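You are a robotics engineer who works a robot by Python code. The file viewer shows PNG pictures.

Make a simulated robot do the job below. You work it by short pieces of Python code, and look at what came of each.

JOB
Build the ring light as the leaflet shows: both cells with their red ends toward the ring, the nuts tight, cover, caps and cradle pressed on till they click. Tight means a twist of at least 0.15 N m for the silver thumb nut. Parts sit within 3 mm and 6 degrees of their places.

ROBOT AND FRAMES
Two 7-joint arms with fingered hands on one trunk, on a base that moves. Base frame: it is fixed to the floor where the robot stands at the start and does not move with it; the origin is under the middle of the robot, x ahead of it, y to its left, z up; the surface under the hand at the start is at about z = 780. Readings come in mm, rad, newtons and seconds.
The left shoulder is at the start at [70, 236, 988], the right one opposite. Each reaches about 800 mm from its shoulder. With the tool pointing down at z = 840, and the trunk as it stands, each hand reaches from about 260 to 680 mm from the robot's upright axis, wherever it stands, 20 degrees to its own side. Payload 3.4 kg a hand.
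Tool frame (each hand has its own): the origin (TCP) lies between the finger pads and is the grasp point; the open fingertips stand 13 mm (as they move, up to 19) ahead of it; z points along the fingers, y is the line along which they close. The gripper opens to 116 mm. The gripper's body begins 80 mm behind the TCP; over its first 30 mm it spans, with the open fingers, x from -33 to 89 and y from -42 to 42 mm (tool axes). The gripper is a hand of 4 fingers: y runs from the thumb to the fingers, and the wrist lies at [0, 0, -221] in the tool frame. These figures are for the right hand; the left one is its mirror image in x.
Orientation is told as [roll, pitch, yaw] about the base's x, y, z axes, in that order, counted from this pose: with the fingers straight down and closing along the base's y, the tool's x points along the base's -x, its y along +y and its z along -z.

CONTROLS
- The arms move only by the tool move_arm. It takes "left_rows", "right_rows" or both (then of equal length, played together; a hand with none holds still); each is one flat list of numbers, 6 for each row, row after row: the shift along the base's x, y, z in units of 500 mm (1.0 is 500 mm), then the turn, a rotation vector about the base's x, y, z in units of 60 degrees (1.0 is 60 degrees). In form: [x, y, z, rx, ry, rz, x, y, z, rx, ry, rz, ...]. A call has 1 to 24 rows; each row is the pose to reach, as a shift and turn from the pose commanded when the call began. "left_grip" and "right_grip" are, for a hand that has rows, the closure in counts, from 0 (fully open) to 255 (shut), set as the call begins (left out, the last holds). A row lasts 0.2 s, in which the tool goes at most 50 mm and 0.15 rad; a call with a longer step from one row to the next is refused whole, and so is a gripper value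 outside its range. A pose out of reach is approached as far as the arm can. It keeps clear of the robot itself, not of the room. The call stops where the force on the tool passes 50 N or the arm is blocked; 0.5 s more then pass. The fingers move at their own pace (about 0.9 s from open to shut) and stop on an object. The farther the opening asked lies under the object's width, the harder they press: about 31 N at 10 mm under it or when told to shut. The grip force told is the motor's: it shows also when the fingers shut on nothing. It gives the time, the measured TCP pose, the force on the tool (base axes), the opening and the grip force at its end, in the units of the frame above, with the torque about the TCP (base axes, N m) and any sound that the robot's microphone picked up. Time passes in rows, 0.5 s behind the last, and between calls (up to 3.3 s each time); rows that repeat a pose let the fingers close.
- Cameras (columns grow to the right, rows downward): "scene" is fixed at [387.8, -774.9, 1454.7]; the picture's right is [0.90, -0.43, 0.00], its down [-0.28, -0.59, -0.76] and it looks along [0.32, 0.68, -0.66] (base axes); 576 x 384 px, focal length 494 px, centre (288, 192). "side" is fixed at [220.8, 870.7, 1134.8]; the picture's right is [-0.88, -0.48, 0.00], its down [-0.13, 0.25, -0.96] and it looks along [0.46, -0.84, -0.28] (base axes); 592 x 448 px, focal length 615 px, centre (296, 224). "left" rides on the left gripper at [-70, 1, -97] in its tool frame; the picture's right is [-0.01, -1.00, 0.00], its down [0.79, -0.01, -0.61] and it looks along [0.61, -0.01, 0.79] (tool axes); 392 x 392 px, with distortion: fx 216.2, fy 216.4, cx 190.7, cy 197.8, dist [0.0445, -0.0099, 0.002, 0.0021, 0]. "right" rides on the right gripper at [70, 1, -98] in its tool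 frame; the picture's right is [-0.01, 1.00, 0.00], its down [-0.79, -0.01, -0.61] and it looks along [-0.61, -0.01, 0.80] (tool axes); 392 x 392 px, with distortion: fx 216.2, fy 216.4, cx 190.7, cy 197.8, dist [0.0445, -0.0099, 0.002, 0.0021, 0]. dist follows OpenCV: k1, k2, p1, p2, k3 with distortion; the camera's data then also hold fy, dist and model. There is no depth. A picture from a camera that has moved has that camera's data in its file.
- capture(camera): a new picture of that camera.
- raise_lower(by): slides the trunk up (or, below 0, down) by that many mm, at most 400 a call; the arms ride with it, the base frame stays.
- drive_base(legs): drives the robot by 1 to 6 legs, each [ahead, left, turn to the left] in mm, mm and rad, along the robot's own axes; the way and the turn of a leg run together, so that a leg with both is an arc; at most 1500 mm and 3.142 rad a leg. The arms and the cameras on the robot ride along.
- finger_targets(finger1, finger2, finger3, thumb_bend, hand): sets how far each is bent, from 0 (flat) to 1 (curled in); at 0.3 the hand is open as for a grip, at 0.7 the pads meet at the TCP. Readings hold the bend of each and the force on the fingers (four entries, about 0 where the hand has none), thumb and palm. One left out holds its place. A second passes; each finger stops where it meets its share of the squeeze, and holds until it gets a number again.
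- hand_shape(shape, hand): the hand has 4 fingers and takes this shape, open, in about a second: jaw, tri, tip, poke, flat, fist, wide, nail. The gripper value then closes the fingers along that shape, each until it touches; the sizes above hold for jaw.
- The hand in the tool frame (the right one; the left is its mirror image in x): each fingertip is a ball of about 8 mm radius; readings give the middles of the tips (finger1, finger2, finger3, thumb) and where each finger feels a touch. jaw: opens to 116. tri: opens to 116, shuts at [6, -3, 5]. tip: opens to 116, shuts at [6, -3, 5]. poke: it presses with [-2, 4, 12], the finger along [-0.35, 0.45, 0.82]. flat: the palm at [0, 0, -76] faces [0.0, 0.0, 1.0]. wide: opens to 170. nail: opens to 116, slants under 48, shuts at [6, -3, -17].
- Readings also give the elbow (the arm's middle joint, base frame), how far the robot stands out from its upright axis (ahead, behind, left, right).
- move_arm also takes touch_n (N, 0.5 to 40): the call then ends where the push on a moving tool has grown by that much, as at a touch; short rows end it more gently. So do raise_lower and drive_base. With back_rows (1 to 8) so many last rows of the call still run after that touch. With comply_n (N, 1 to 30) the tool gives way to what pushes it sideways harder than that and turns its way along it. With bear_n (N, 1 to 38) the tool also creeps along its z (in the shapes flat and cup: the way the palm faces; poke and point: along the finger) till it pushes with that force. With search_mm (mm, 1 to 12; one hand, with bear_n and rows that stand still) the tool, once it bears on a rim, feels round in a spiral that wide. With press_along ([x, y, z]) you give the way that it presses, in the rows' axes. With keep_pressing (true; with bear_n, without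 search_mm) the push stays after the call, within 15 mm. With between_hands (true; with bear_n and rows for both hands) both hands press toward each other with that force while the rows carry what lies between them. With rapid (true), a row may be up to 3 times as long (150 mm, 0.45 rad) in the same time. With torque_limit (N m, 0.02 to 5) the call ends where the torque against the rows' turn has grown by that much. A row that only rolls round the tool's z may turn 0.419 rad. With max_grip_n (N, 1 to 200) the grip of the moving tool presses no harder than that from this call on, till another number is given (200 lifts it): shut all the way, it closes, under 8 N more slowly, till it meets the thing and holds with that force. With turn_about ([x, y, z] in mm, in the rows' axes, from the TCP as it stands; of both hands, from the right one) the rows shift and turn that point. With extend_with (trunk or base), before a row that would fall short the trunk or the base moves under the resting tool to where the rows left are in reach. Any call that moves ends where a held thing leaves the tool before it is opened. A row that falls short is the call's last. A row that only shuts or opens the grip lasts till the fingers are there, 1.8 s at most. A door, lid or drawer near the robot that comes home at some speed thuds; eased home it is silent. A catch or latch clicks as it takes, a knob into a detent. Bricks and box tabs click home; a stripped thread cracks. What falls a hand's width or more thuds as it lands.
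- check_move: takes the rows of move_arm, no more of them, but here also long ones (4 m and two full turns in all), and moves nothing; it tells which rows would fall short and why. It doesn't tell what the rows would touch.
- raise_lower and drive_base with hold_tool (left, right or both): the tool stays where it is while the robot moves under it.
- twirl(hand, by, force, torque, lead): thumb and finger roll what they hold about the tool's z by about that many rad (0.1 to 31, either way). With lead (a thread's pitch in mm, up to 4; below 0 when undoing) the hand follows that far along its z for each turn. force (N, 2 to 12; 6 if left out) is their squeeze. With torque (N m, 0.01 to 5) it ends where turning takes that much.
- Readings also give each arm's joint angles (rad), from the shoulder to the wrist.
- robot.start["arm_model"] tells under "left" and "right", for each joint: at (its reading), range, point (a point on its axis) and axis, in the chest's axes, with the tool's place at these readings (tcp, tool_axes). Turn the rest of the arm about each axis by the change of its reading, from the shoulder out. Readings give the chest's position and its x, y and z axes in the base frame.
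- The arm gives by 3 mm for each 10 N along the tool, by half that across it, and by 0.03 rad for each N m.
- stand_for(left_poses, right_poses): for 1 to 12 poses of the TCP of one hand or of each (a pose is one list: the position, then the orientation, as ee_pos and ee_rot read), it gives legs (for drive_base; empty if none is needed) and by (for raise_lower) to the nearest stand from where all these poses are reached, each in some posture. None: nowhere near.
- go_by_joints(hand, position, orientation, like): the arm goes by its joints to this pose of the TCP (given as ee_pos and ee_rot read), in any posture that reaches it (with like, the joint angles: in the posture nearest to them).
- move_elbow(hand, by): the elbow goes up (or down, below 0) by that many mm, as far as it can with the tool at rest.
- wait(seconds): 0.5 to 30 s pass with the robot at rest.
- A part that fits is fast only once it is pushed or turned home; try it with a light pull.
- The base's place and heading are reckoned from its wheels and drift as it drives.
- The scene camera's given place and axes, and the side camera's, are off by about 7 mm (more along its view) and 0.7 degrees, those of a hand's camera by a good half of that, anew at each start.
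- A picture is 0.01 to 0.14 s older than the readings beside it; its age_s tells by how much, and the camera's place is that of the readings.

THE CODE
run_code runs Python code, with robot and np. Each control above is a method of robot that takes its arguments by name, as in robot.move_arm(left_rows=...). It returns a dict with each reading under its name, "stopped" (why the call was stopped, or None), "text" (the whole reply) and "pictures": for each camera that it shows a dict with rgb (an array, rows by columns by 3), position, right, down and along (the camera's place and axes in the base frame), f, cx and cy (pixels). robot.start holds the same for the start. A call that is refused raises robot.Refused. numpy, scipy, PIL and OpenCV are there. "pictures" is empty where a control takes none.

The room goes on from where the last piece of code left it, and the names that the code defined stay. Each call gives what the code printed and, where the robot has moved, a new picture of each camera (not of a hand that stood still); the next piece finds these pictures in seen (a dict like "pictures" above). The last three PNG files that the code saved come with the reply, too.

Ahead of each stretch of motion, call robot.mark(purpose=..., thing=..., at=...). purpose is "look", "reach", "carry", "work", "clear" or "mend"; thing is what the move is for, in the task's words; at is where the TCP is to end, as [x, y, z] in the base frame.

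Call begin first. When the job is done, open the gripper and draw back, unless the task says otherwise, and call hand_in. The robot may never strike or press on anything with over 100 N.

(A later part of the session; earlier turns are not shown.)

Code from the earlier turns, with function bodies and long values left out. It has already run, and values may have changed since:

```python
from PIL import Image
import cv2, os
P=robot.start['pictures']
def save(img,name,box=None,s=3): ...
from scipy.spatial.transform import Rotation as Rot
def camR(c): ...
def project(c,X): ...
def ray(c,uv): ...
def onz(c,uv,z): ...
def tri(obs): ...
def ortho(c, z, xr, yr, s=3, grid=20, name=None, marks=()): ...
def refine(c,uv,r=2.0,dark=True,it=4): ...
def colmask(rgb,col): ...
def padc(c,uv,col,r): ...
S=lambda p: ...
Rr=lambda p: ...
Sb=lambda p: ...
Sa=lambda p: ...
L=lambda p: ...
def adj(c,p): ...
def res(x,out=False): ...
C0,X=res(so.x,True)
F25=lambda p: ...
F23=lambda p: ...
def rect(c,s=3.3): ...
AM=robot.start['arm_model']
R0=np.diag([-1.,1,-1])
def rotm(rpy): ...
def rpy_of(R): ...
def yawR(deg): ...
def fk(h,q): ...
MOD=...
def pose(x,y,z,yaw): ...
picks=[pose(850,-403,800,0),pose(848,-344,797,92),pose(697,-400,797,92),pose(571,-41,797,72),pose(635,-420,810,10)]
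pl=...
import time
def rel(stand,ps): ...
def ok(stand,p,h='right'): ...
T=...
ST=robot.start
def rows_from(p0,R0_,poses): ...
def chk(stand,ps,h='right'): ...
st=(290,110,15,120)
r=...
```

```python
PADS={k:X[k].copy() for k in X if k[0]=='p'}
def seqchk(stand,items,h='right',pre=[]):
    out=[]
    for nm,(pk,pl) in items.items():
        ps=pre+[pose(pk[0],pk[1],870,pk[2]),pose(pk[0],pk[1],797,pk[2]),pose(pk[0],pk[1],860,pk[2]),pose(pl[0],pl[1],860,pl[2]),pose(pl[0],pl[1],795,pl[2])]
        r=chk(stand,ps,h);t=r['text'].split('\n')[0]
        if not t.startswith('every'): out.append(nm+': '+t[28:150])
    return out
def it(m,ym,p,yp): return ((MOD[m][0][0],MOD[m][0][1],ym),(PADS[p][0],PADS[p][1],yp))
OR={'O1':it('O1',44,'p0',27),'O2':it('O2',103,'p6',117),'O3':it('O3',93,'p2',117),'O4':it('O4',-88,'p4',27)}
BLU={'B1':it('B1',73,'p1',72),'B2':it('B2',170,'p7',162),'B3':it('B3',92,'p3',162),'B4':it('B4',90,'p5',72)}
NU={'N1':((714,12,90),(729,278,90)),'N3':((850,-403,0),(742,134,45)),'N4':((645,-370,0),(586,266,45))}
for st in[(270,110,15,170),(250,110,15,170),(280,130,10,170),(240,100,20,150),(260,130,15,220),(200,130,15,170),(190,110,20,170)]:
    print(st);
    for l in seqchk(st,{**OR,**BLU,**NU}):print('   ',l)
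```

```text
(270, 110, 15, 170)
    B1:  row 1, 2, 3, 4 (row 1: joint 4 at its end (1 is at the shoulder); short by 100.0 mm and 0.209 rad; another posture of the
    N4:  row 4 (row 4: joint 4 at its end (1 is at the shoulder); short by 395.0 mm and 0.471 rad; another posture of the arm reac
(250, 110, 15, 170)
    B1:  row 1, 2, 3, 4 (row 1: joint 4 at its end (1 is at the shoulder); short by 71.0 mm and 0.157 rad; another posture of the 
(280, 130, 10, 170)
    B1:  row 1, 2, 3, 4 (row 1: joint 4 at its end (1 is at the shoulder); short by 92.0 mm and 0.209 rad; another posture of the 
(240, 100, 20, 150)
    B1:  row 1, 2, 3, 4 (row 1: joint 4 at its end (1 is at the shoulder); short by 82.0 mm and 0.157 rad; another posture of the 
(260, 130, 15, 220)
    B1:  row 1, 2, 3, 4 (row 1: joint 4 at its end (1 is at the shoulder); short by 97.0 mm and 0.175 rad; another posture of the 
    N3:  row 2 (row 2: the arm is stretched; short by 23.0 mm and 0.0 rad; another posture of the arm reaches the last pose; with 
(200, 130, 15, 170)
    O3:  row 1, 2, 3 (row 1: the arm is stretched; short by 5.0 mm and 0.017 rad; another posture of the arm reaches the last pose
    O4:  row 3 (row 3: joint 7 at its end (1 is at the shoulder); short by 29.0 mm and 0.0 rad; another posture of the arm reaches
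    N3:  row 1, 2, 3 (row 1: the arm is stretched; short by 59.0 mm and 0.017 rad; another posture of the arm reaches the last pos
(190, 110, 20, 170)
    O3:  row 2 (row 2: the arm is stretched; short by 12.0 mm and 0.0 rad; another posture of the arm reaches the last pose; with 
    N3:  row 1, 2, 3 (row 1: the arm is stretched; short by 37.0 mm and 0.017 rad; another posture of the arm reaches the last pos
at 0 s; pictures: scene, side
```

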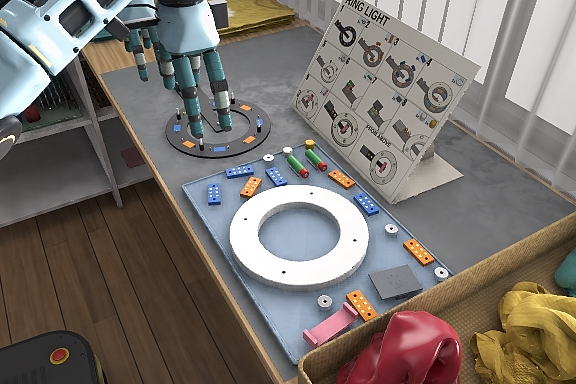

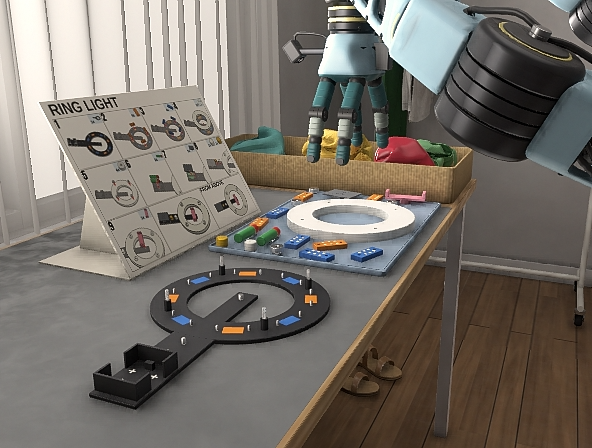

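```python
LOG=[];PICS=[]
cur=dict(robot.start)
def upd(r):
    global cur
    cur.update({k:v for k,v in r.items() if k!='pictures'});LOG.append({k:v for k,v in r.items() if k!='pictures'});return r
def show(r,h='right'):
    print('t',r.get('t'),'stopped',r.get('stopped'),'| pos',r[h+'_ee_pos'],'rot',np.degrees(r[h+'_ee_rot']),'F',r[h+'_contact_force'],'M',r[h+'_moment'],'gap',r[h+'_finger_gap'],'grip',r[h+'_gripper_force'])
robot.mark(purpose='reach',thing='orange LED board',at=[806,50,1275])
r=upd(robot.raise_lower(by=170));print(r['text'][:300])
r=upd(robot.drive_base(legs=[[267,76,0.262]]));print(r['text'])
```

```text
t: 2.6
left_ee_pos: [520.4, 155.0, 1175.2]
left_ee_rot: [0.001, 0.002, -0.001]
left_contact_force: [-0.2, -0.4, -0.3]
left_moment: [0.01, 0.0, -0.02]
left_finger_gap: 115.9
left_gripper_force: 0.1
left_shape: jaw
left_bend: [0.3, 0.3, 0.3, 0.3]
left_finger forces: [0.1, 0.0, 0.0, 0.1, 0.1, 0.0]
left
t: 5.3
left_ee_pos: [718.4, 390.2, 1175.1]
left_ee_rot: [0.0, 0.001, 0.256]
left_contact_force: [-0.8, -0.4, 0.0]
left_moment: [-0.01, 0.0, -0.02]
left_finger_gap: 115.9
left_gripper_force: 0.0
left_shape: jaw
left_bend: [0.3, 0.3, 0.3, 0.3]
left_finger forces: [0.1, 0.1, 0.1, 0.1, 0.1, 0.0]
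left_fingertips: [[-18.8, 65.3, 5.4], [19.1, 65.8, 4.9], [19.1, -65.8, 4.8], [-19.1, -65.8, 5.2]]
left_joint angles: [1.976, 0.445, -1.412, 1.157, -1.349, 2.014, -0.778]
left_elbow: [463.0, 503.1, 1261.3]
right_ee_pos: [810.3, 47.2, 1273.3]
right_ee_rot: [-0.002, 0.002, 0.257]
right_contact_force: [-0.4, 0.2, -0.2]
right_moment: [0.03, -0.02, 0.01]
right_finger_gap: 116.0
right_gripper_force: 0.1
right_shape: jaw
right_bend: [0.3, 0.3, 0.3, 0.3]
right_finger forces: [0.0, 0.0, 0.0, 0.0, 0.0, 0.1]
right_fingertips: [[19.7, 66.0, 5.1], [-18.6, 66.4, 5.3], [-19.4, -66.4, 4.7], [19.4, -65.4, 5.1]]
right_joint angles: [2.409, 0.232, -2.152, 0.665, -0.81, 2.016, 1.934]
right_elbow: [578.4, -92.1, 1350.3]
trunk travel left (down, up): [-664.0, 276.0]
robot x, y, heading: [250.3, 104.3, 0.256]
stands out: [618.0, 263.0, 399.0, 349.0]
chest position: [256.9, 109.8, 1157.6]
chest axes: [[0.9673, 0.2538, -0.0042], [-0.2538, 0.9673, -0.0004], [0.004, 0.0015, 1.0]]
at 5 s; pictures: scene, right, left, side
```

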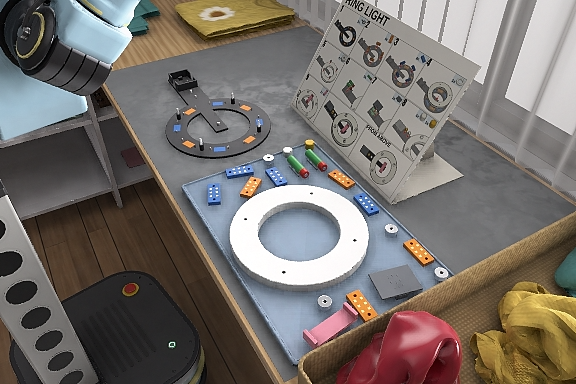

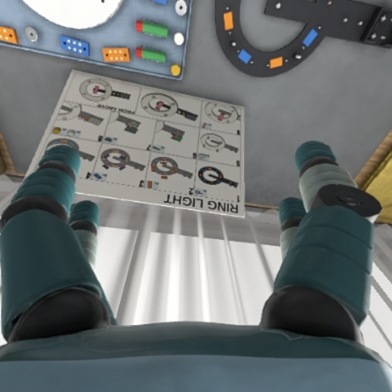

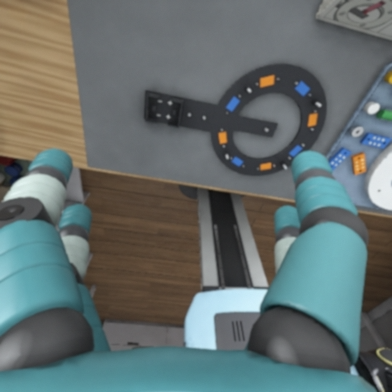

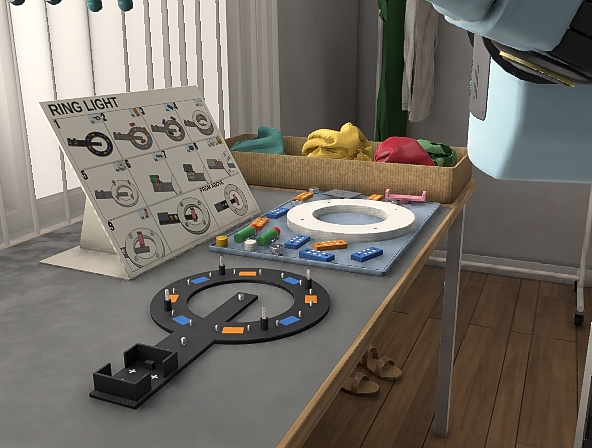

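```python
SC1=seen['scene'];SD1=seen['side']
def keep(r,h,tag):
    if h in r['pictures']:
        c=dict(r['pictures'][h]);c['tcp']=np.array(r[h+'_ee_pos']);c['R']=rotm(r[h+'_ee_rot']);c['tag']=tag;c['hand']=h;c['tips']=np.array(r[h+'_fingertips']);c['stand']=STAND
        PICS.append(c);return c
STAND=1
for h in('left','right'): keep({**cur,'pictures':seen},h,'drive')
def now(h): return np.array(cur[h+'_ee_pos'],float),rotm(cur[h+'_ee_rot'])
from scipy.spatial.transform import Slerp
from scipy.interpolate import PchipInterpolator
def path(h,wps,step=40,astep=.13,n=None,ease=True,blend=0):
    p0,Ra=now(h);Ps=[p0];Rs=[Ra]
    for p,R in wps:
        Ps.append(np.array(p,float));Rs.append(Rs[-1] if R is None else (yawR(R) if np.isscalar(R) else R))
    dp=[];dq=[]
    for i in range(1,len(Ps)):
        sl=Slerp([0,1],Rot.from_matrix([Rs[i-1],Rs[i]]))
        ln=max(np.linalg.norm(Ps[i]-Ps[i-1])/step,Rot.from_matrix(Rs[i]@Rs[i-1].T).magnitude()/astep)
        m=max(int(ln*20),1)
        for u in np.arange(1,m+1)/m: dp.append(Ps[i-1]+(Ps[i]-Ps[i-1])*u);dq.append(sl(u).as_matrix())
    dp=np.array([p0]+dp);dq=[Ra]+dq
    if blend and len(dp)>8:
        k=int(blend*20);k=min(k,len(dp)-2);pad=np.vstack([2*dp[0]-dp[k:0:-1],dp,2*dp[-1]-dp[-2:-k-2:-1]])
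        w=np.hanning(2*k+1);w/=w.sum();dp=np.stack([np.convolve(pad[:,j],w,'valid') for j in range(3)],1)
    L_=(len(dp)-1)/20
    if n is None:n=max(1,int(np.ceil(L_+(1.0 if ease and L_>1.5 else 0))))
    u=np.arange(1,n+1)/n
    if ease and n>2:
        v=np.ones(n);v[0]=.6;v[-1]=.4;u=np.cumsum(v)/v.sum()
    idx=u*(len(dp)-1);out=[]
    for x in idx:
        i=min(int(x),len(dp)-2);f=x-i
        out.append((dp[i]*(1-f)+dp[i+1]*f,Slerp([0,1],Rot.from_matrix([dq[i],dq[i+1]]))(min(f,1)).as_matrix()))
    return out
def go(h,wps,tag='',grip=None,step=40,astep=.13,n=None,ease=True,blend=0,hold=0,other=None,ogrip=None,check=True,quiet=False,**kw):
    ps=path(h,wps,step,astep,n,ease,blend);ps+=[ps[-1]]*hold
    a={h+'_rows':rows_from(*now(h),ps)}
    o='left' if h=='right' else 'right'
    if other is not None: a[o+'_rows']=rows_from(*now(o),path(o,other,n=len(ps)))
    if check:
        t=robot.check_move(**a)['text']
        if not t.startswith('every'): print('NOT MOVED:',t);return None
    if grip is not None:a[h+'_grip']=int(grip)
    if ogrip is not None:a[o+'_grip']=int(ogrip)
    r=upd(robot.move_arm(**a,**kw))
    keep(r,h,tag)
    if other is not None:keep(r,o,tag)
    if not quiet:
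        show(r,h)
        known=set(robot.start.keys())
        ex={k:v for k,v in r.items() if k not in known}
        if ex:print(ex)
    return r
robot.mark(purpose='reach',thing='orange LED board',at=[645,-55,797])
r=go('right',[((680,-35,1000),36)],'in1',other=[((660,530,1120),15)])
print(r['text'])
```

```text
t 8.5 stopped None | pos [677.8, -35.2, 999.5] rot [ 0.23 -0.17 35.64] F [-0.4, 0.1, -0.3] M [0.01, 0.02, -0.02] gap 116.0 grip 0.0
{"left joints allow a turn about the tool's z of": [1.92, -4.014], "right joints allow a turn about the tool's z of": [0.873, -5.061]}
t: 8.5
left_ee_pos: [656.7, 527.8, 1121.4]
left_ee_rot: [-0.003, 0.0, 0.265]
left_contact_force: [0.1, 0.0, 0.3]
left_moment: [0.01, 0.0, -0.03]
left_finger_gap: 115.9
left_gripper_force: 0.1
left_shape: jaw
left_bend: [0.3, 0.3, 0.3, 0.3]
left_finger forces: [0.0, 0.0, 0.1, 0.1, 0.0, 0.1]
left_fingertips: [[-18.8, 65.3, 5.4], [19.1, 65.8, 4.9], [19.1, -65.8, 4.8], [-19.1, -65.8, 5.2]]
left_joint angles: [2.094, 0.915, -1.73, 1.461, -1.278, 1.859, -1.0]
left_elbow: [368.9, 590.1, 1248.3]
right_ee_pos: [677.8, -35.2, 999.5]
right_ee_rot: [0.004, -0.003, 0.622]
right_contact_force: [-0.4, 0.1, -0.3]
right_moment: [0.01, 0.02, -0.02]
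right_finger_gap: 116.0
right_gripper_force: 0.0
right_shape: jaw
right_bend: [0.3, 0.3, 0.3, 0.3]
right_finger forces: [0.0, 0.0, 0.0, 0.0, 0.0, 0.0]
right_fingertips: [[19.7, 66.0, 5.1], [-18.6, 66.4, 5.3], [-19.4, -66.4, 4.7], [19.4, -65.4, 5.1]]
right_joint angles: [2.36, 1.164, -2.201, 2.224, -1.276, 1.482, 2.157]
right_elbow: [541.2, -311.5, 1240.0]
left joints allow a turn about the tool's z of: [1.92, -4.014]
right joints allow a turn about the tool's z of: [0.873, -5.061]
trunk travel left (down, up): [-664.0, 276.0]
robot x, y, heading: [250.3, 104.3, 0.256]
stands out: [593.0, 263.0, 502.0, 550.0]
chest position: [255.8, 108.3, 1158.3]
chest axes: [[0.9673, 0.2537, -0.0024], [-0.2537, 0.9673, 0.0], [0.0023, 0.0006, 1.0]]
at 9 s; pictures: scene, right, left, side
```

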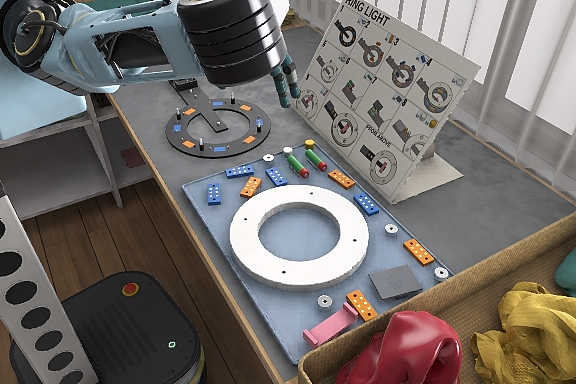

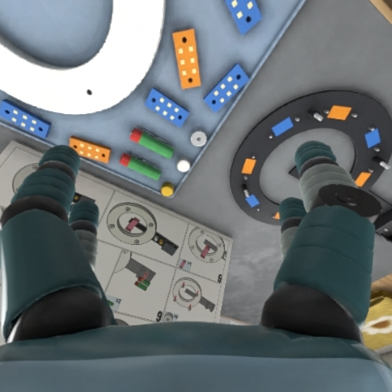

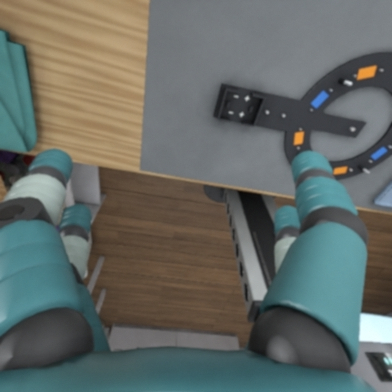

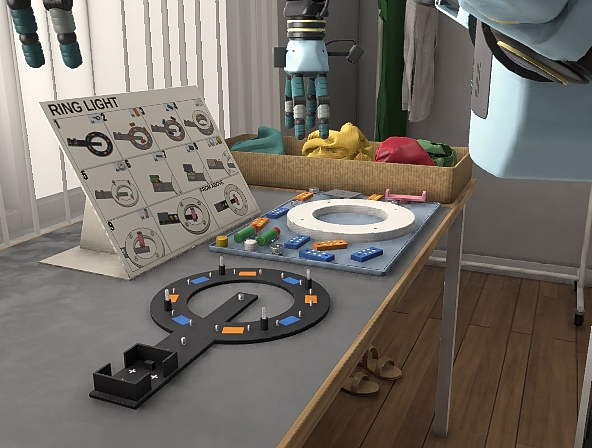

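```python
r=go('right',[((648,-52,865),44)],'O1hover',grip=170)
print(r['right_fingertips'],r['right_bend'])
c=PICS[-1];save(c['rgb'],'a.png',None,3)
ortho(c,793.6,(560,860),(-200,100),4,20,'b.png',marks=[X[k] for k in X if k[0] in 'OBN'])
save(r['pictures']['side']['rgb'],'c.png',(220,60,420,290),5)
```

```text
t 10.1 stopped None | pos [645.9, -54.3, 865.5] rot [ 0.    0.06 44.46] F [-0.2, 0.2, 0.0] M [0.02, -0.02, 0.01] gap 40.4 grip 0.1
{"right joints allow a turn about the tool's z of": [0.873, -5.061]}
[[18.6, 28.7, 4.3], [-19.0, 29.0, 5.5], [-18.9, -29.3, 5.5], [19.6, -27.9, 4.8]] [0.55, 0.55, 0.55, 0.57]
Traceback (most recent call last):
  File "code13", line 6, in <module>
    save(r['pictures']['side']['rgb'],'c.png',(220,60,420,290),5)
         ~~~~~~~~~~~~~^^^^^^^^
KeyError: 'side'
at 10 s; pictures: scene, right, side, a.png, b.png
```

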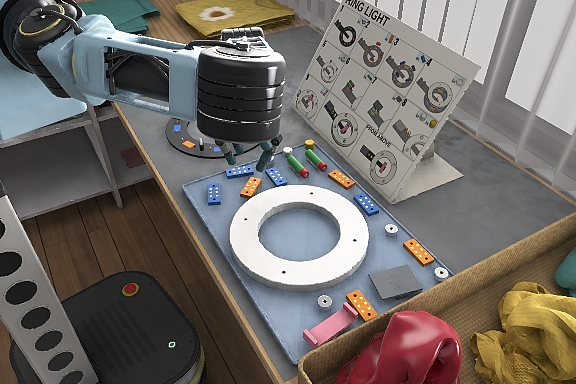

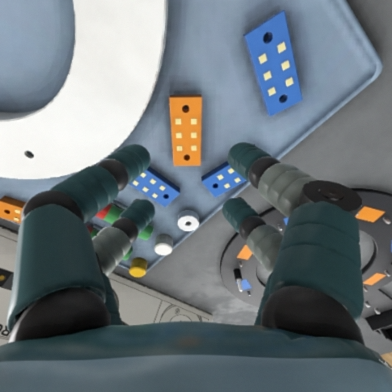

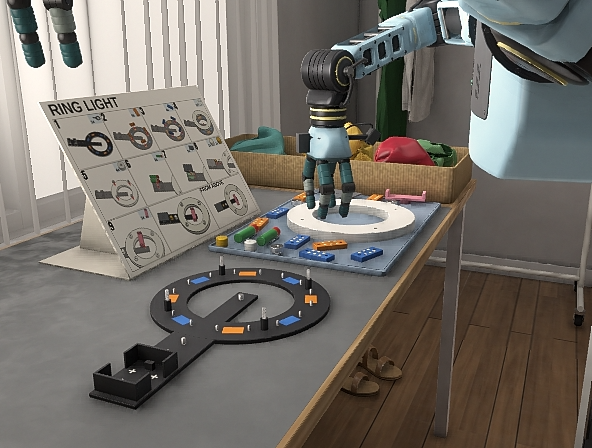

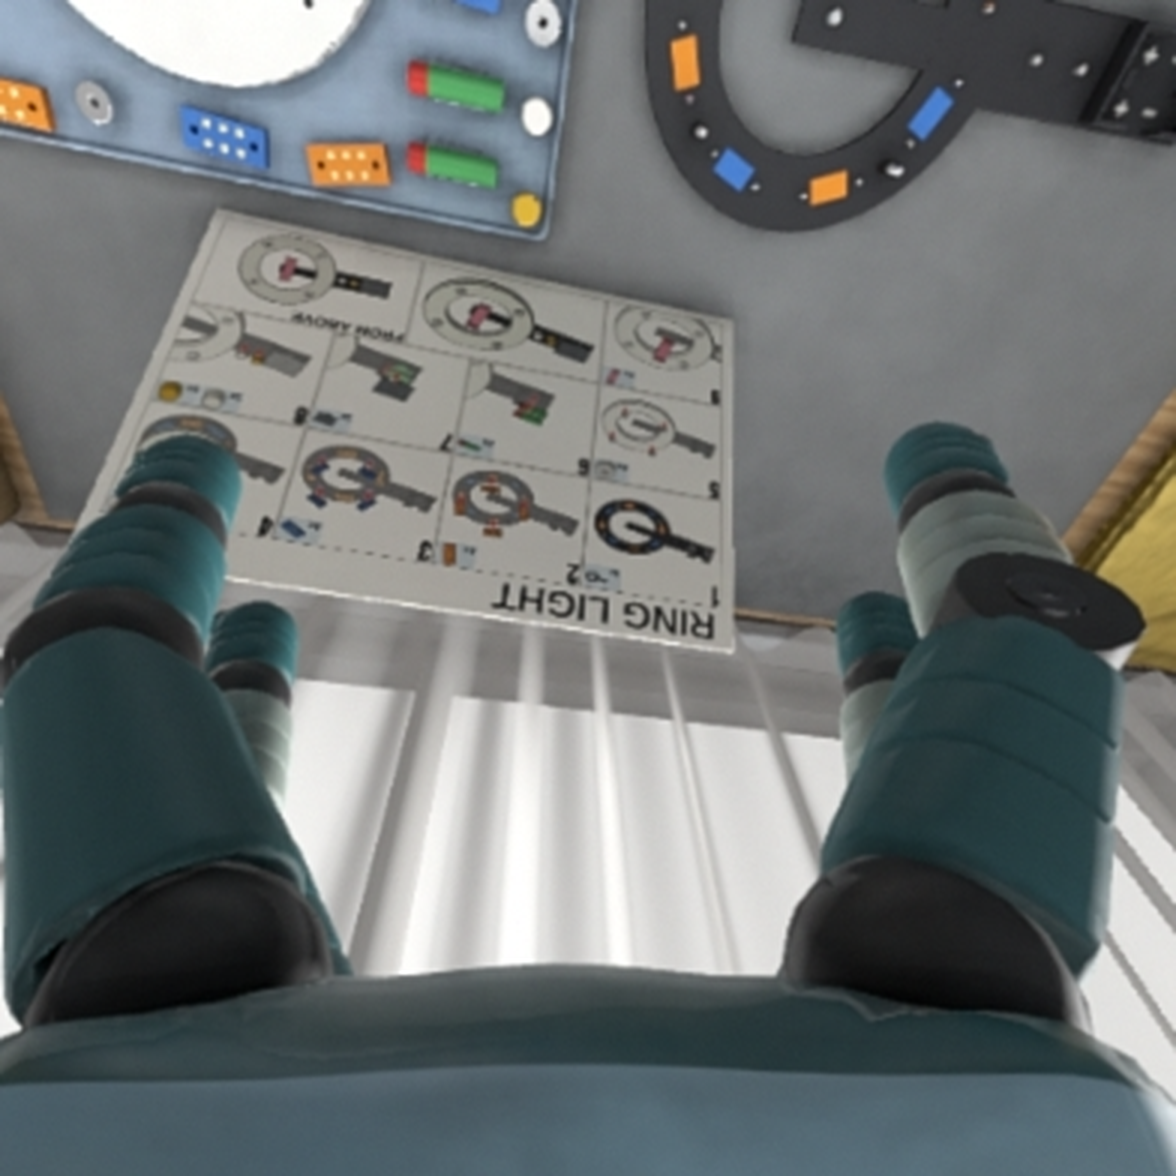

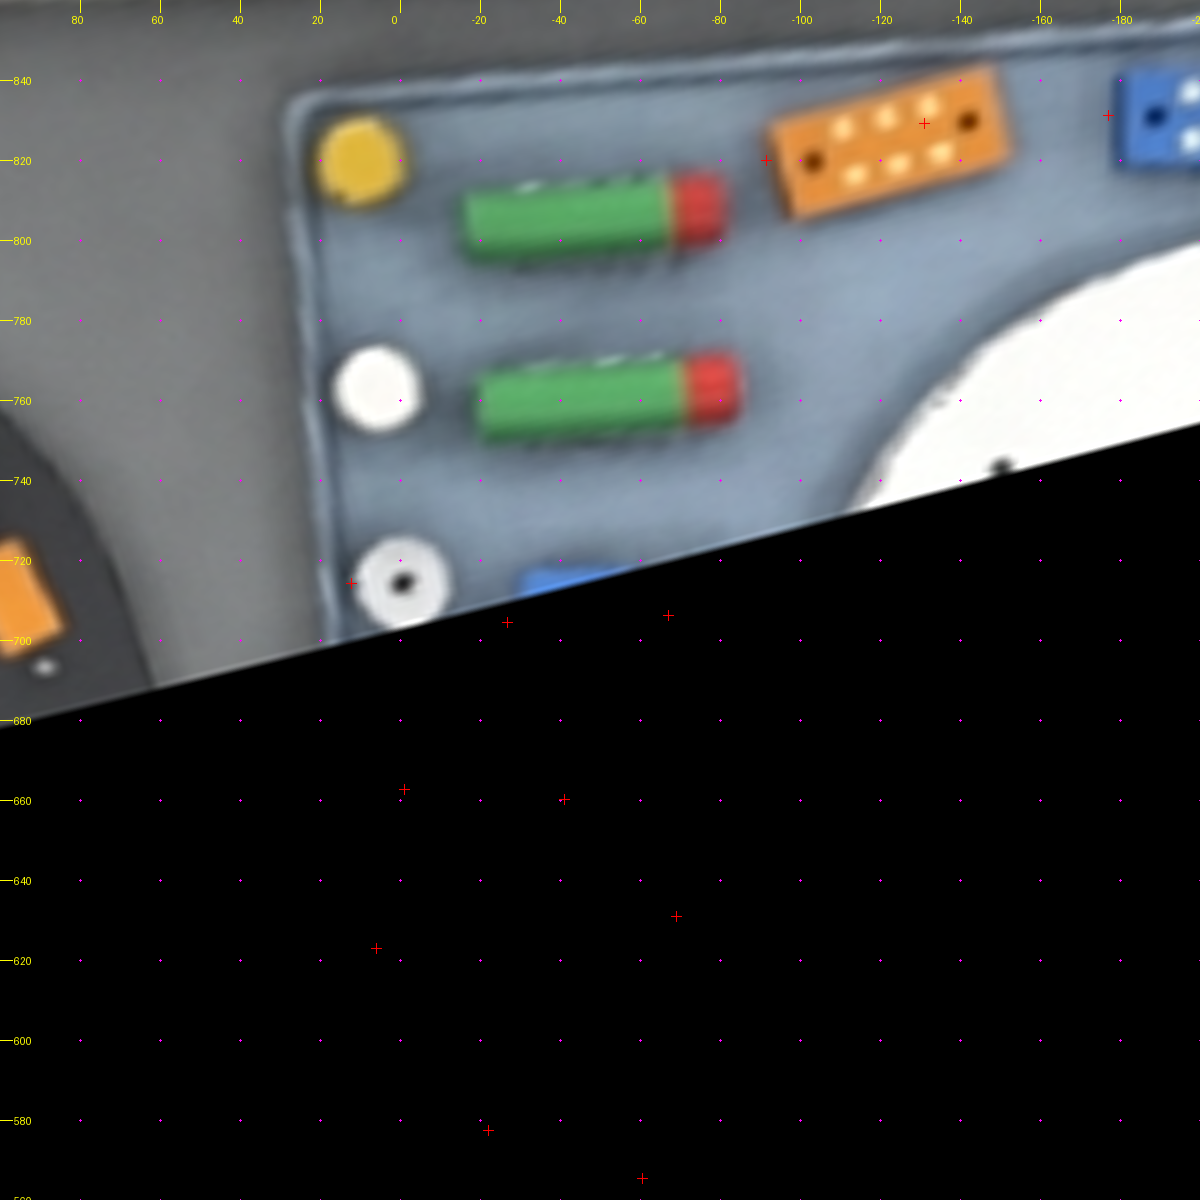

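```python
print(r['pictures'].keys(), os.listdir('.'))
rc=robot.capture(camera='right');print(rc['text']);print(rc.keys(),rc['pictures'].keys())
print({k:v for k,v in rc['pictures']['right'].items() if k!='rgb'})
print({k:v for k,v in seen['right'].items() if k!='rgb'})
save(rc['pictures']['right']['rgb'],'a.png',None,3)
save(seen['side']['rgb'],'c.png',(220,60,420,290),5)
```

```text
dict_keys([]) ['now.json', '.link', '.new', 'a.png', '.mark', 'c.png', '.shown', 'printed.txt', 'pics', 'b.png']
taken
dict_keys(['stopped', 'text', 'taken', 'pictures']) dict_keys(['right'])
{'position': array([ 598.1, -102.2,  962.4]), 'right': array([-0.69,  0.72, -0.  ]), 'down': array([0.57, 0.55, 0.61]), 'along': array([ 0.44,  0.42, -0.8 ]), 'f': 216.2, 'cx': 190.7, 'cy': 197.8, 'fy': 216.4, 'dist': array([ 0.04, -0.01,  0.  ,  0.  ,  0.  ]), 'model': 'radial', 'age_s': 0.047}
{'position': array([ 598.1, -102.2,  962.4]), 'right': array([-0.69,  0.72, -0.  ]), 'down': array([0.57, 0.55, 0.61]), 'along': array([ 0.44,  0.42, -0.8 ]), 'f': 216.2, 'cx': 190.7, 'cy': 197.8, 'fy': 216.4, 'dist': array([ 0.04, -0.01,  0.  ,  0.  ,  0.  ]), 'model': 'radial', 'age_s': 0.047}
at 10 s; pictures: a.png, c.png
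```

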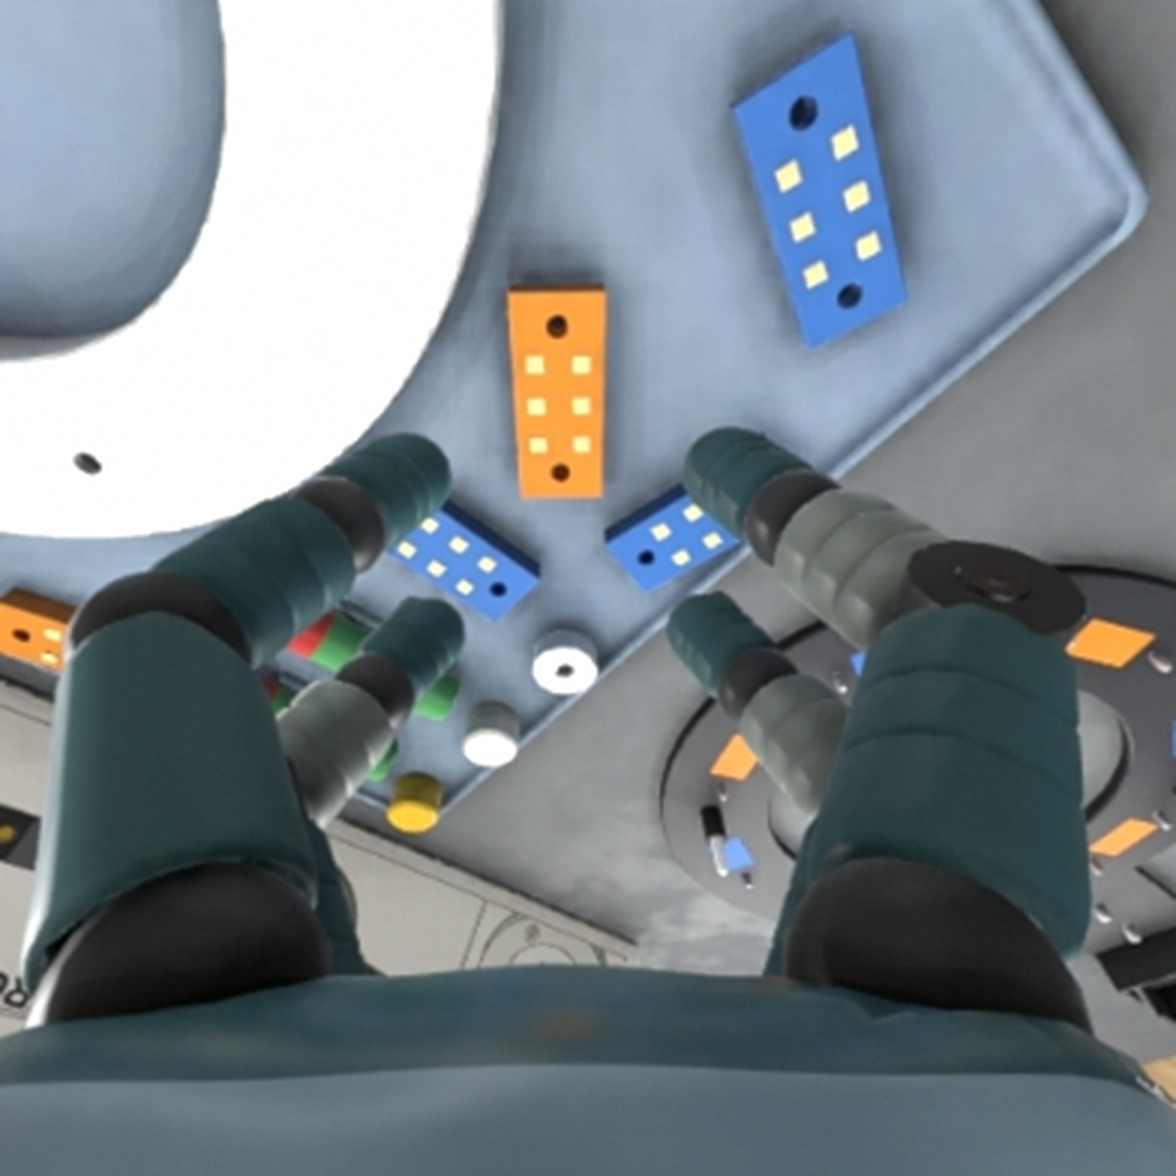

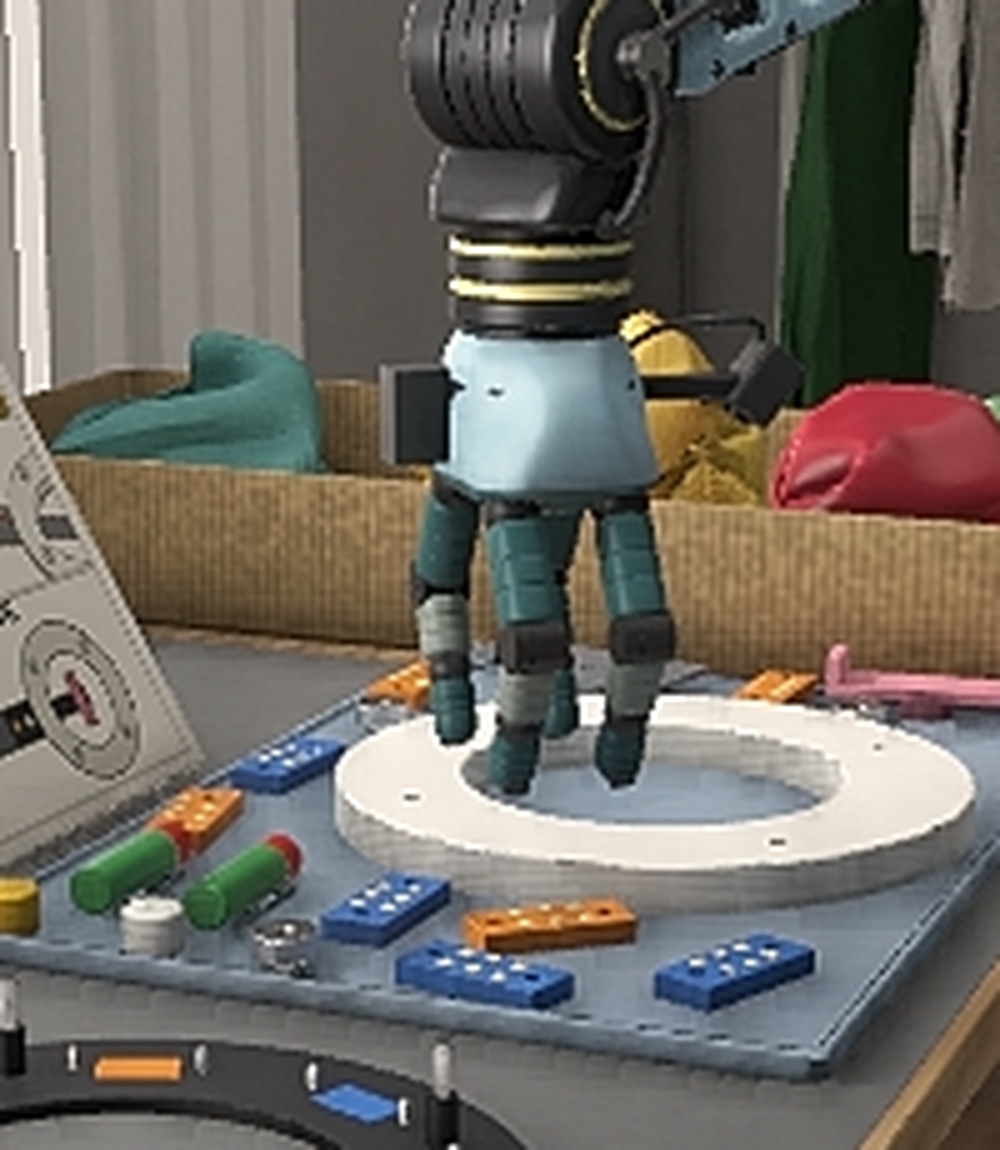

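```python
fs=sorted(os.listdir('pics'));print(len(fs),fs[-30:])
f=[x for x in fs if 'right' in x]
for x in f[-4:]:
    if x.endswith('png'): print(x,Image.open('pics/'+x).info)
print([(l.get('t'),l.get('right_ee_pos'),l.get('chest position')) for l in LOG])
```

```text
74 ['191_scene.json', '191_scene.png', '191_side.json', '191_side.png', '194_left.json', '194_left.png', '194_right.json', '194_right.png', '194_scene.json', '194_scene.png', '194_side.json', '194_side.png', '197_left.json', '197_left.png', '197_right.json', '197_right.png', '197_scene.json', '197_scene.png', '197_side.json', '197_side.png', '200_left.json', '200_left.png', '200_right.json', '200_right.png', '200_scene.json', '200_scene.png', '200_side.json', '200_side.png', '201_right.json', '201_right.png']
200_right.png {}
201_right.png {}
[(2.6, [523.5, -201.2, 1273.6], [4.5, 0.4, 1156.4]), (5.3, [810.3, 47.2, 1273.3], [256.9, 109.8, 1157.6]), (8.5, [677.8, -35.2, 999.5], [255.8, 108.3, 1158.3]), (10.1, [645.9, -54.3, 865.5], [255.2, 109.8, 1156.8])]
at 10 s; pictures: none, as the robot has not moved
```

```python
import json
print(open('pics/197_right.json').read())
def loadpic(n,h,l,tag):
    d=json.load(open(f'pics/{n}_{h}.json'));c={k:(np.array(v) if isinstance(v,list) else v) for k,v in d.items()}
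    c['rgb']=np.array(Image.open(f'pics/{n}_{h}.png').convert('RGB'))
    c.update(tcp=np.array(l[h+'_ee_pos']),R=rotm(l[h+'_ee_rot']),tag=tag,hand=h,tips=np.array(l[h+'_fingertips']),stand=1);return c
PICS+= [loadpic(197,'right',LOG[2],'in1'),loadpic(197,'left',LOG[2],'in1'),loadpic(200,'right',LOG[3],'O1hover')]
for h in('right','left'):
    c=dict(P[h]);c.update(tcp=np.array(ST[h+'_ee_pos']),R=rotm(ST[h+'_ee_rot']),tag='start',hand=h,stand=0);PICS.insert(0,c)
np.set_printoptions(precision=4)
for c in PICS:
    print(c['hand'],c['tag'],c['R'].T@(c['position']-c['tcp']),np.degrees(Rot.from_matrix(c['R'].T@camR(c).T).as_euler('xyz')))
np.set_printoptions(precision=2)
def keep(r,h,tag):
    c=dict(robot.capture(camera=h)['pictures'][h]);c['tcp']=np.array(cur[h+'_ee_pos']);c['R']=rotm(cur[h+'_ee_rot']);c['tag']=tag;c['hand']=h;c['tips']=np.array(cur[h+'_fingertips']);c['stand']=STAND
    PICS.append(c);return c
print(np.abs(rc['pictures']['right']['rgb'].astype(float)-seen['right']['rgb']).mean())
```

```text
{"position": [621.4, -76.6, 1095.9], "right": [-0.5753, 0.818, 0.0031], "down": [0.6489, 0.4541, 0.6105], "along": [0.4979, 0.3533, -0.792], "f": 216.2, "cx": 190.7, "cy": 197.8, "fy": 216.4, "dist": [0.0445, -0.0099, 0.002, 0.0021, 0], "model": "radial", "age_s": 0.034}
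left start [-67.7016   2.0643 -96.4657] [-37.3018   0.0297 -90.6416]
right start [ 68.8922   1.6376 -95.3312] [-37.3891   0.0925  90.7089]
left drive [-69.6018   1.2935 -97.1697] [-37.5816   0.0295 -90.5548]
right drive [ 69.9352  -0.7866 -96.9589] [-37.3668   0.0183  90.5831]
right in1 [ 69.6698  -0.3978 -96.6118] [-37.4565  -0.0514  90.5172]
left in1 [-70.2316   2.3047 -97.2074] [-37.4245   0.061  -90.4828]
right O1hover [ 67.7633  -0.7067 -96.8323] [-37.4019  -0.0453  90.4926]
12.216847580869082
at 10 s; pictures: none, as the robot has not moved
```

```python
from scipy import ndimage as ni
def sample(c,Xw):
    uv=project(c,Xw).astype(np.float32)
    q=(Xw-c['position'])@camR(c).T
    valid=(uv[...,0]>0)&(uv[...,0]<c['rgb'].shape[1]-1)&(uv[...,1]>0)&(uv[...,1]<c['rgb'].shape[0]-1)&(q[...,2]>0)&(np.hypot(q[...,0],q[...,1])<1.45*q[...,2])
    return cv2.remap(np.asarray(c['rgb']).astype(np.float32),uv[...,0],uv[...,1],cv2.INTER_LINEAR),valid
def patch(c,o,ex,ey,hx,hy,d=.25):
    a=np.arange(-hx,hx+1e-6,d);b=np.arange(-hy,hy+1e-6,d);A,B=np.meshgrid(a,b)
    im,v=sample(c,np.array(o)+A[...,None]*ex+B[...,None]*ey);return im,v,A,B
EX,EY,EZ=np.eye(3)
def blob(c,o,r,fn,ex=EX,ey=EY,it=4,rb=1.5):
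    o=np.array(o,float)
    for _ in range(it):
        im,v,A,B=patch(c,o,ex,ey,r+rb,r+rb,.2);D=np.hypot(A,B)
        if not v[D<r].all():return None
        g=fn(im);bg=np.median(g[(D>r)&(D<r+rb)&v]);top=np.percentile(g[D<r],95)
        if top-bg<12:return None
        w=np.clip(((g-bg)/(top-bg)-.25)/.4,0,1)*(D<r)
        o=o+ex*(w*A).sum()/w.sum()+ey*(w*B).sum()/w.sum()
    return o,np.sqrt(w.sum()*.04/np.pi)*2
fdark=lambda im:-im.max(2); fled=lambda im:im[...,1]; fo=lambda im:im[...,0]-im[...,2]; fb=lambda im:im[...,2]-im[...,0]
def ax(deg): a=np.radians(deg);return np.array([np.cos(a),np.sin(a),0]),np.array([-np.sin(a),np.cos(a),0])
def coarse_mod(c,o,yaw,col,srch=18):
    ex,ey=ax(yaw);im,v,A,B=patch(c,o,ex,ey,27+srch,12+srch,.5)
    a=np.arange(-25,25.01,.5);b=np.arange(-10,10.01,.5);TA,TB=np.meshgrid(a,b);T_=np.zeros_like(TA)
    for x in(-10,0,10):
        for y in(-6,6):T_[(abs(TA-x)<2)&(abs(TB-y)<2)]=1
    for x in(-20,20):T_[np.hypot(TA-x,TB)<2.5]=-1.3
    T_=ni.gaussian_filter(T_,2).astype(np.float32)
    m=cv2.matchTemplate(im.mean(2).astype(np.float32),T_,cv2.TM_CCOEFF_NORMED);j,i=np.unravel_index(m.argmax(),m.shape)
    return np.array(o)+ex*(A[0,i]+25)+ey*(B[j,0]+10),m.max()
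def modfeat(c,o,yaw,col,srch=18):
    o2,sc=coarse_mod(c,o,yaw,col,srch)
    if sc<.62:return {},sc
    ex,ey=ax(yaw);out={}
    for k,(x,y) in MF.items():
        b=blob(c,o2+ex*x+ey*y,3.8,fdark if k[0]=='h' else fled,rb=1.2)
        if b is not None and np.linalg.norm(b[0]-(o2+ex*x+ey*y))<1.8: out[k]=b
    return out,sc
MF={'h+':(20,0),'h-':(-20,0),**{f'l{i}{j}':(x,y) for i,x in enumerate((-10,0,10)) for j,y in enumerate((-6,6))}}
c=PICS[-1]
for k in('O1','B1'):
    f,sc=modfeat(c,MOD[k][0],MOD[k][1],k[0]);print(k,sc)
    o=(f['h+'][0]+f['h-'][0])/2;e=f['h+'][0]-f['h-'][0];ex,ey=ax(np.degrees(np.arctan2(e[1],e[0])));print(o,np.degrees(np.arctan2(e[1],e[0])))
    for n,(p,d) in f.items():print(n,(p-o)@ex,(p-o)@ey,d)
ortho(c,793.6,(530,720),(-130,30),7,10,'b.png')
ortho(PICS[-3],793.6,(560,870),(-260,60),4,20,'a.png');
```

```text
O1 0.93895555
[647.71 -59.97 793.64] 44.56508933385435
h+ 19.856734373782068 -3.993775211032759e-14 5.287068
h- -19.856734373781983 -3.493601736810642e-14 5.1843176
l00 -10.486704779153348 -5.9293243259244335 4.8583155
l01 -10.414167224625198 5.960379770726209 4.8627887
l10 0.4747971154659824 -6.020665054189628 4.8549857
l11 0.40615986007512656 5.963846303418963 4.9518013
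l20 11.492069227512209 -6.014392231687834 4.877764
l21 11.403124940446984 6.023355859181061 5.0021834
B1 0.899524
[574.38 -46.78 793.64] 72.48179487581164
h+ 19.7818751811206 5.410101388104095e-14 5.3938646
h- -19.78187518112063 5.6395549610761266e-14 5.346187
l00 -10.655355539006042 -5.703637371362874 4.9677544
l01 -10.649419192064654 6.214462546906318 5.026255
l10 0.2632401791358678 -5.7392718979156525 4.958293
l11 0.183640810038834 6.1612385063931905 5.0723042
l20 11.26572584276176 -5.762764051574897 5.0526953
l21 11.226949415288852 6.1607388680164785 5.034069
at 10 s; pictures: b.png, a.png
```

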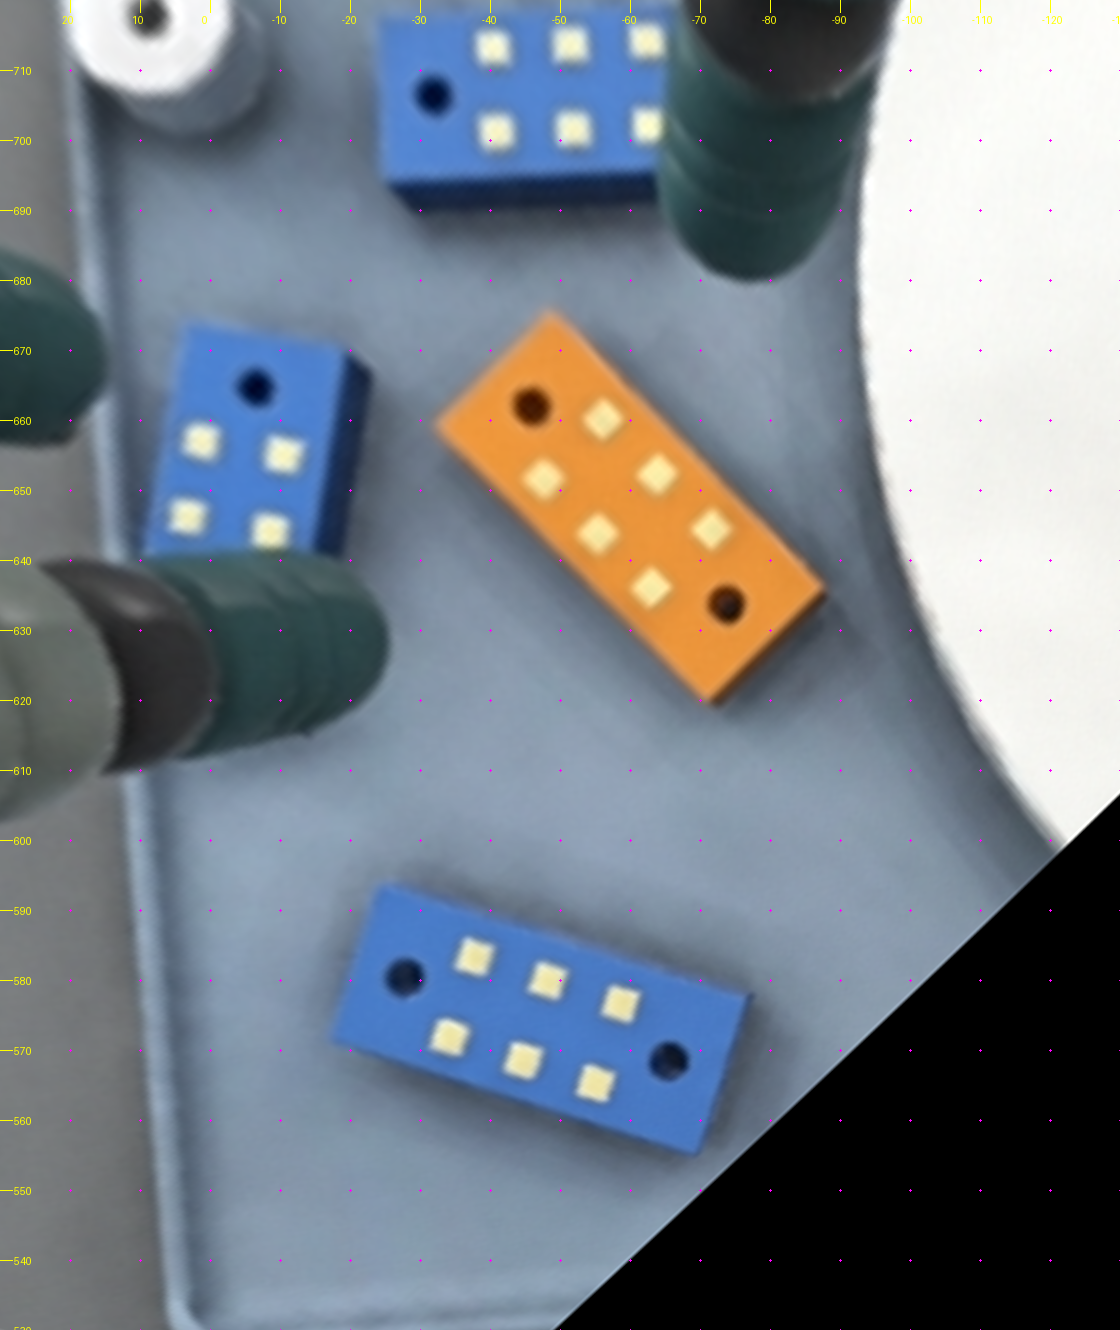

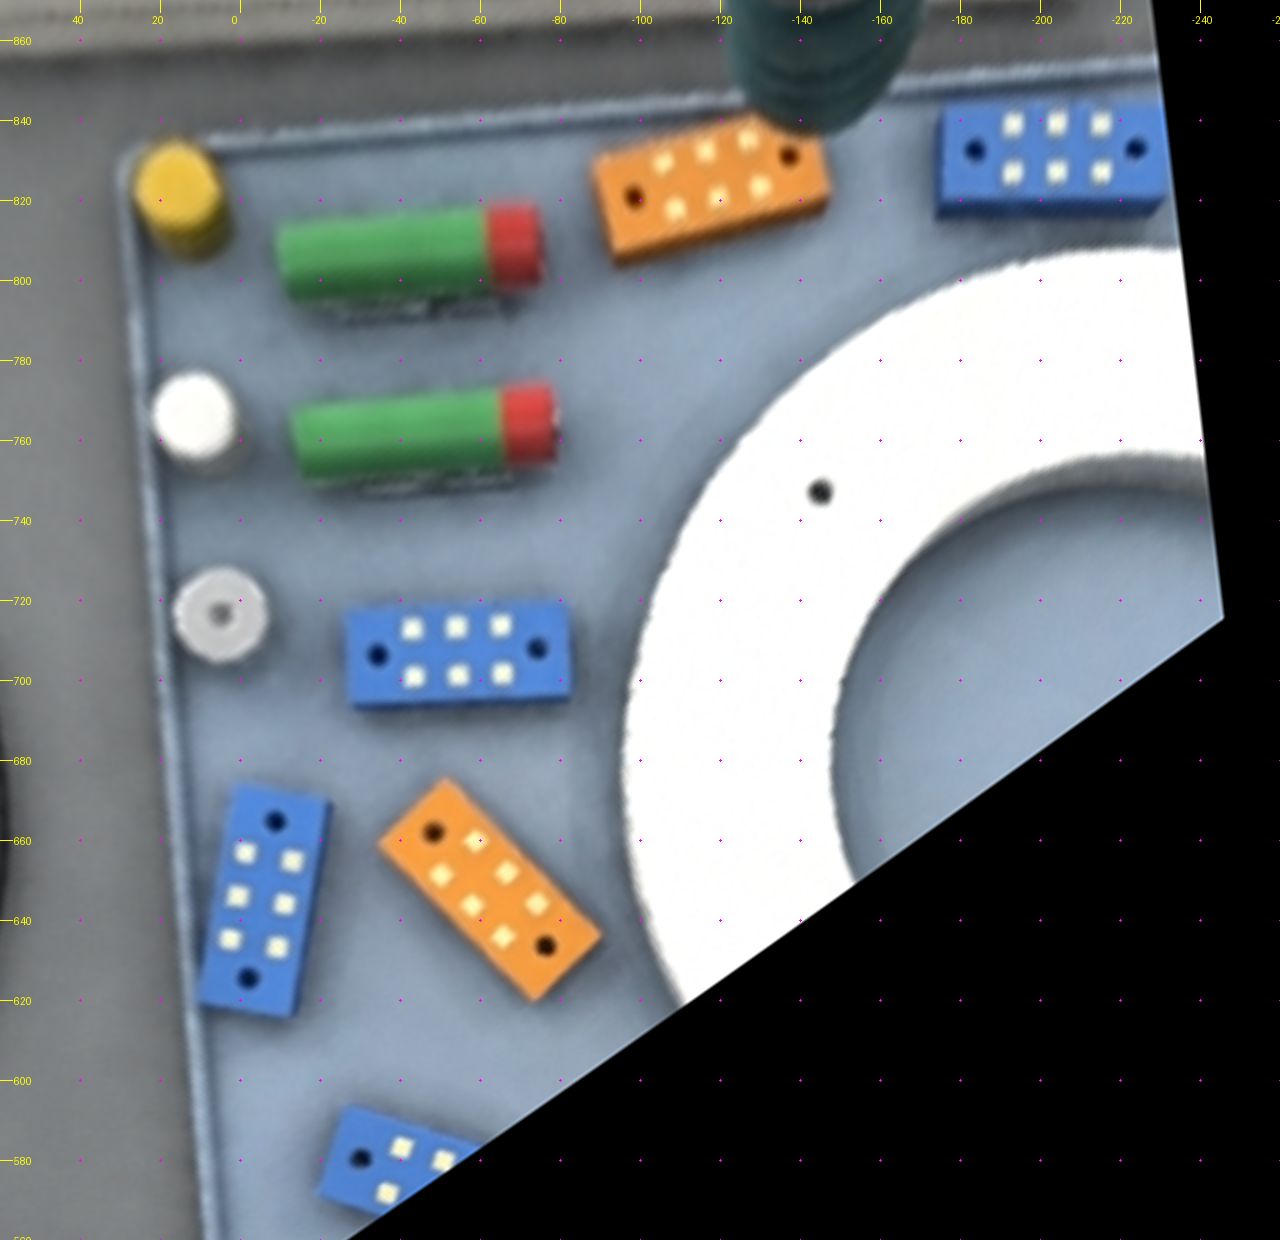

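```python
MF={'h+':(20,0),'h-':(-20,0),**{f'l{i}{j}':(x,y) for i,x in enumerate((-11,0,11)) for j,y in enumerate((-6,6))}}
def padpos(B,i):
    a=np.radians(B['th']+22.5+45*i);return np.array([B['x']+B['rp']*np.cos(a),B['y']+B['rp']*np.sin(a),B['z']]),B['th']+22.5+45*i+90
def padfeat(c,o,yaw,col,srch=14):
    ex,ey=ax(yaw);im,v,A,B=patch(c,o,ex,ey,13+srch+4,9+srch+4,.25)
    g=fo(im) if col=='o' else fb(im);g[~v]=0
    thr=max(np.percentile(g,96)*.5,35);lab,n=ni.label(g>thr)
    best=None
    for k in range(1,n+1):
        m=lab==k;ar=m.sum()/16
        if not 380<ar<560:continue
        d=ni.binary_dilation(m,iterations=5)
        if not v[d].all() or d[0].any() or d[-1].any() or d[:,0].any() or d[:,-1].any():continue
        top=np.median(g[m]);w=np.clip((g/top-.25)/.5,0,1)*d
        a,b=(w*A).sum()/w.sum(),(w*B).sum()/w.sum()
        sa,sb=np.sqrt(12*(w*(A-a)**2).sum()/w.sum()),np.sqrt(12*(w*(B-b)**2).sum()/w.sum())
        if 24.8<sa<28.5 and 16.8<sb<20.5 and w.sum()/16/(sa*sb)>.93: best=(np.array(o)+ex*a+ey*b,sa,sb)
    return best
BASE=dict(x=663.8,y=199.9,z=782.65,th=94.6,rp=98.)
MODS={k:[v[0][0],v[0][1],v[1]] for k,v in MOD.items()};ZM=793.6
for c,nm in((SC1,'scene'),(SD1,'side')):
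    d=dict(c);d['cx']-=.5;d['cy']-=.5;d.update(hand=nm,tag='fixed',stand=0);PICS.insert(0,d)
def detect(c,cc=None,srch=16,mods=None,pads=range(8)):
    cc=cc or c;ob={}
    for k in (MODS if mods is None else mods):
        m=MODS[k];o=np.array([m[0],m[1],ZM]);dist=np.linalg.norm(o-cc['position'])
        if dist/cc['f']>2.3 or c['hand']=='side':continue
        f,sc=modfeat(cc,o,m[2],k[0],srch)
        if len(f)>=6:
            for n,(p,d) in f.items(): ob[(k,n)]=project(cc,p)
    for i in pads:
        o,yaw=padpos(BASE,i);b=padfeat(cc,o,yaw,'ob'[i%2],srch)
        if b is not None: ob[('p',i)]=project(cc,b[0])
    c['ob']=ob;return ob
for c in PICS:
    ob=detect(c,C0[c['hand']]|{'rgb':c['rgb']} if c['tag']=='fixed' else c)
    print(c['hand'],c['tag'],sorted(set((k[0] if k[0]!='p' else 'p%d'%k[1]) for k in ob)))
```

```text
side fixed ['p0', 'p1', 'p2', 'p3', 'p4', 'p5']
scene fixed ['B1', 'B2', 'B3', 'B4', 'O1', 'O2', 'O3', 'O4', 'p0', 'p1', 'p2', 'p3', 'p4', 'p5', 'p6', 'p7']
left start ['B1', 'p1']
right start ['B1', 'B2', 'O1', 'p3', 'p6']
left drive ['p0', 'p1', 'p2', 'p4', 'p5', 'p6', 'p7']
right drive ['p4', 'p5', 'p6', 'p7']
right in1 ['B2', 'B3', 'B4', 'O1', 'O2', 'p3', 'p4', 'p5']
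left in1 ['p0', 'p2', 'p3', 'p6', 'p7']
right O1hover ['B1', 'B3', 'O1', 'p0']
at 10 s; pictures: none, as the robot has not moved
```

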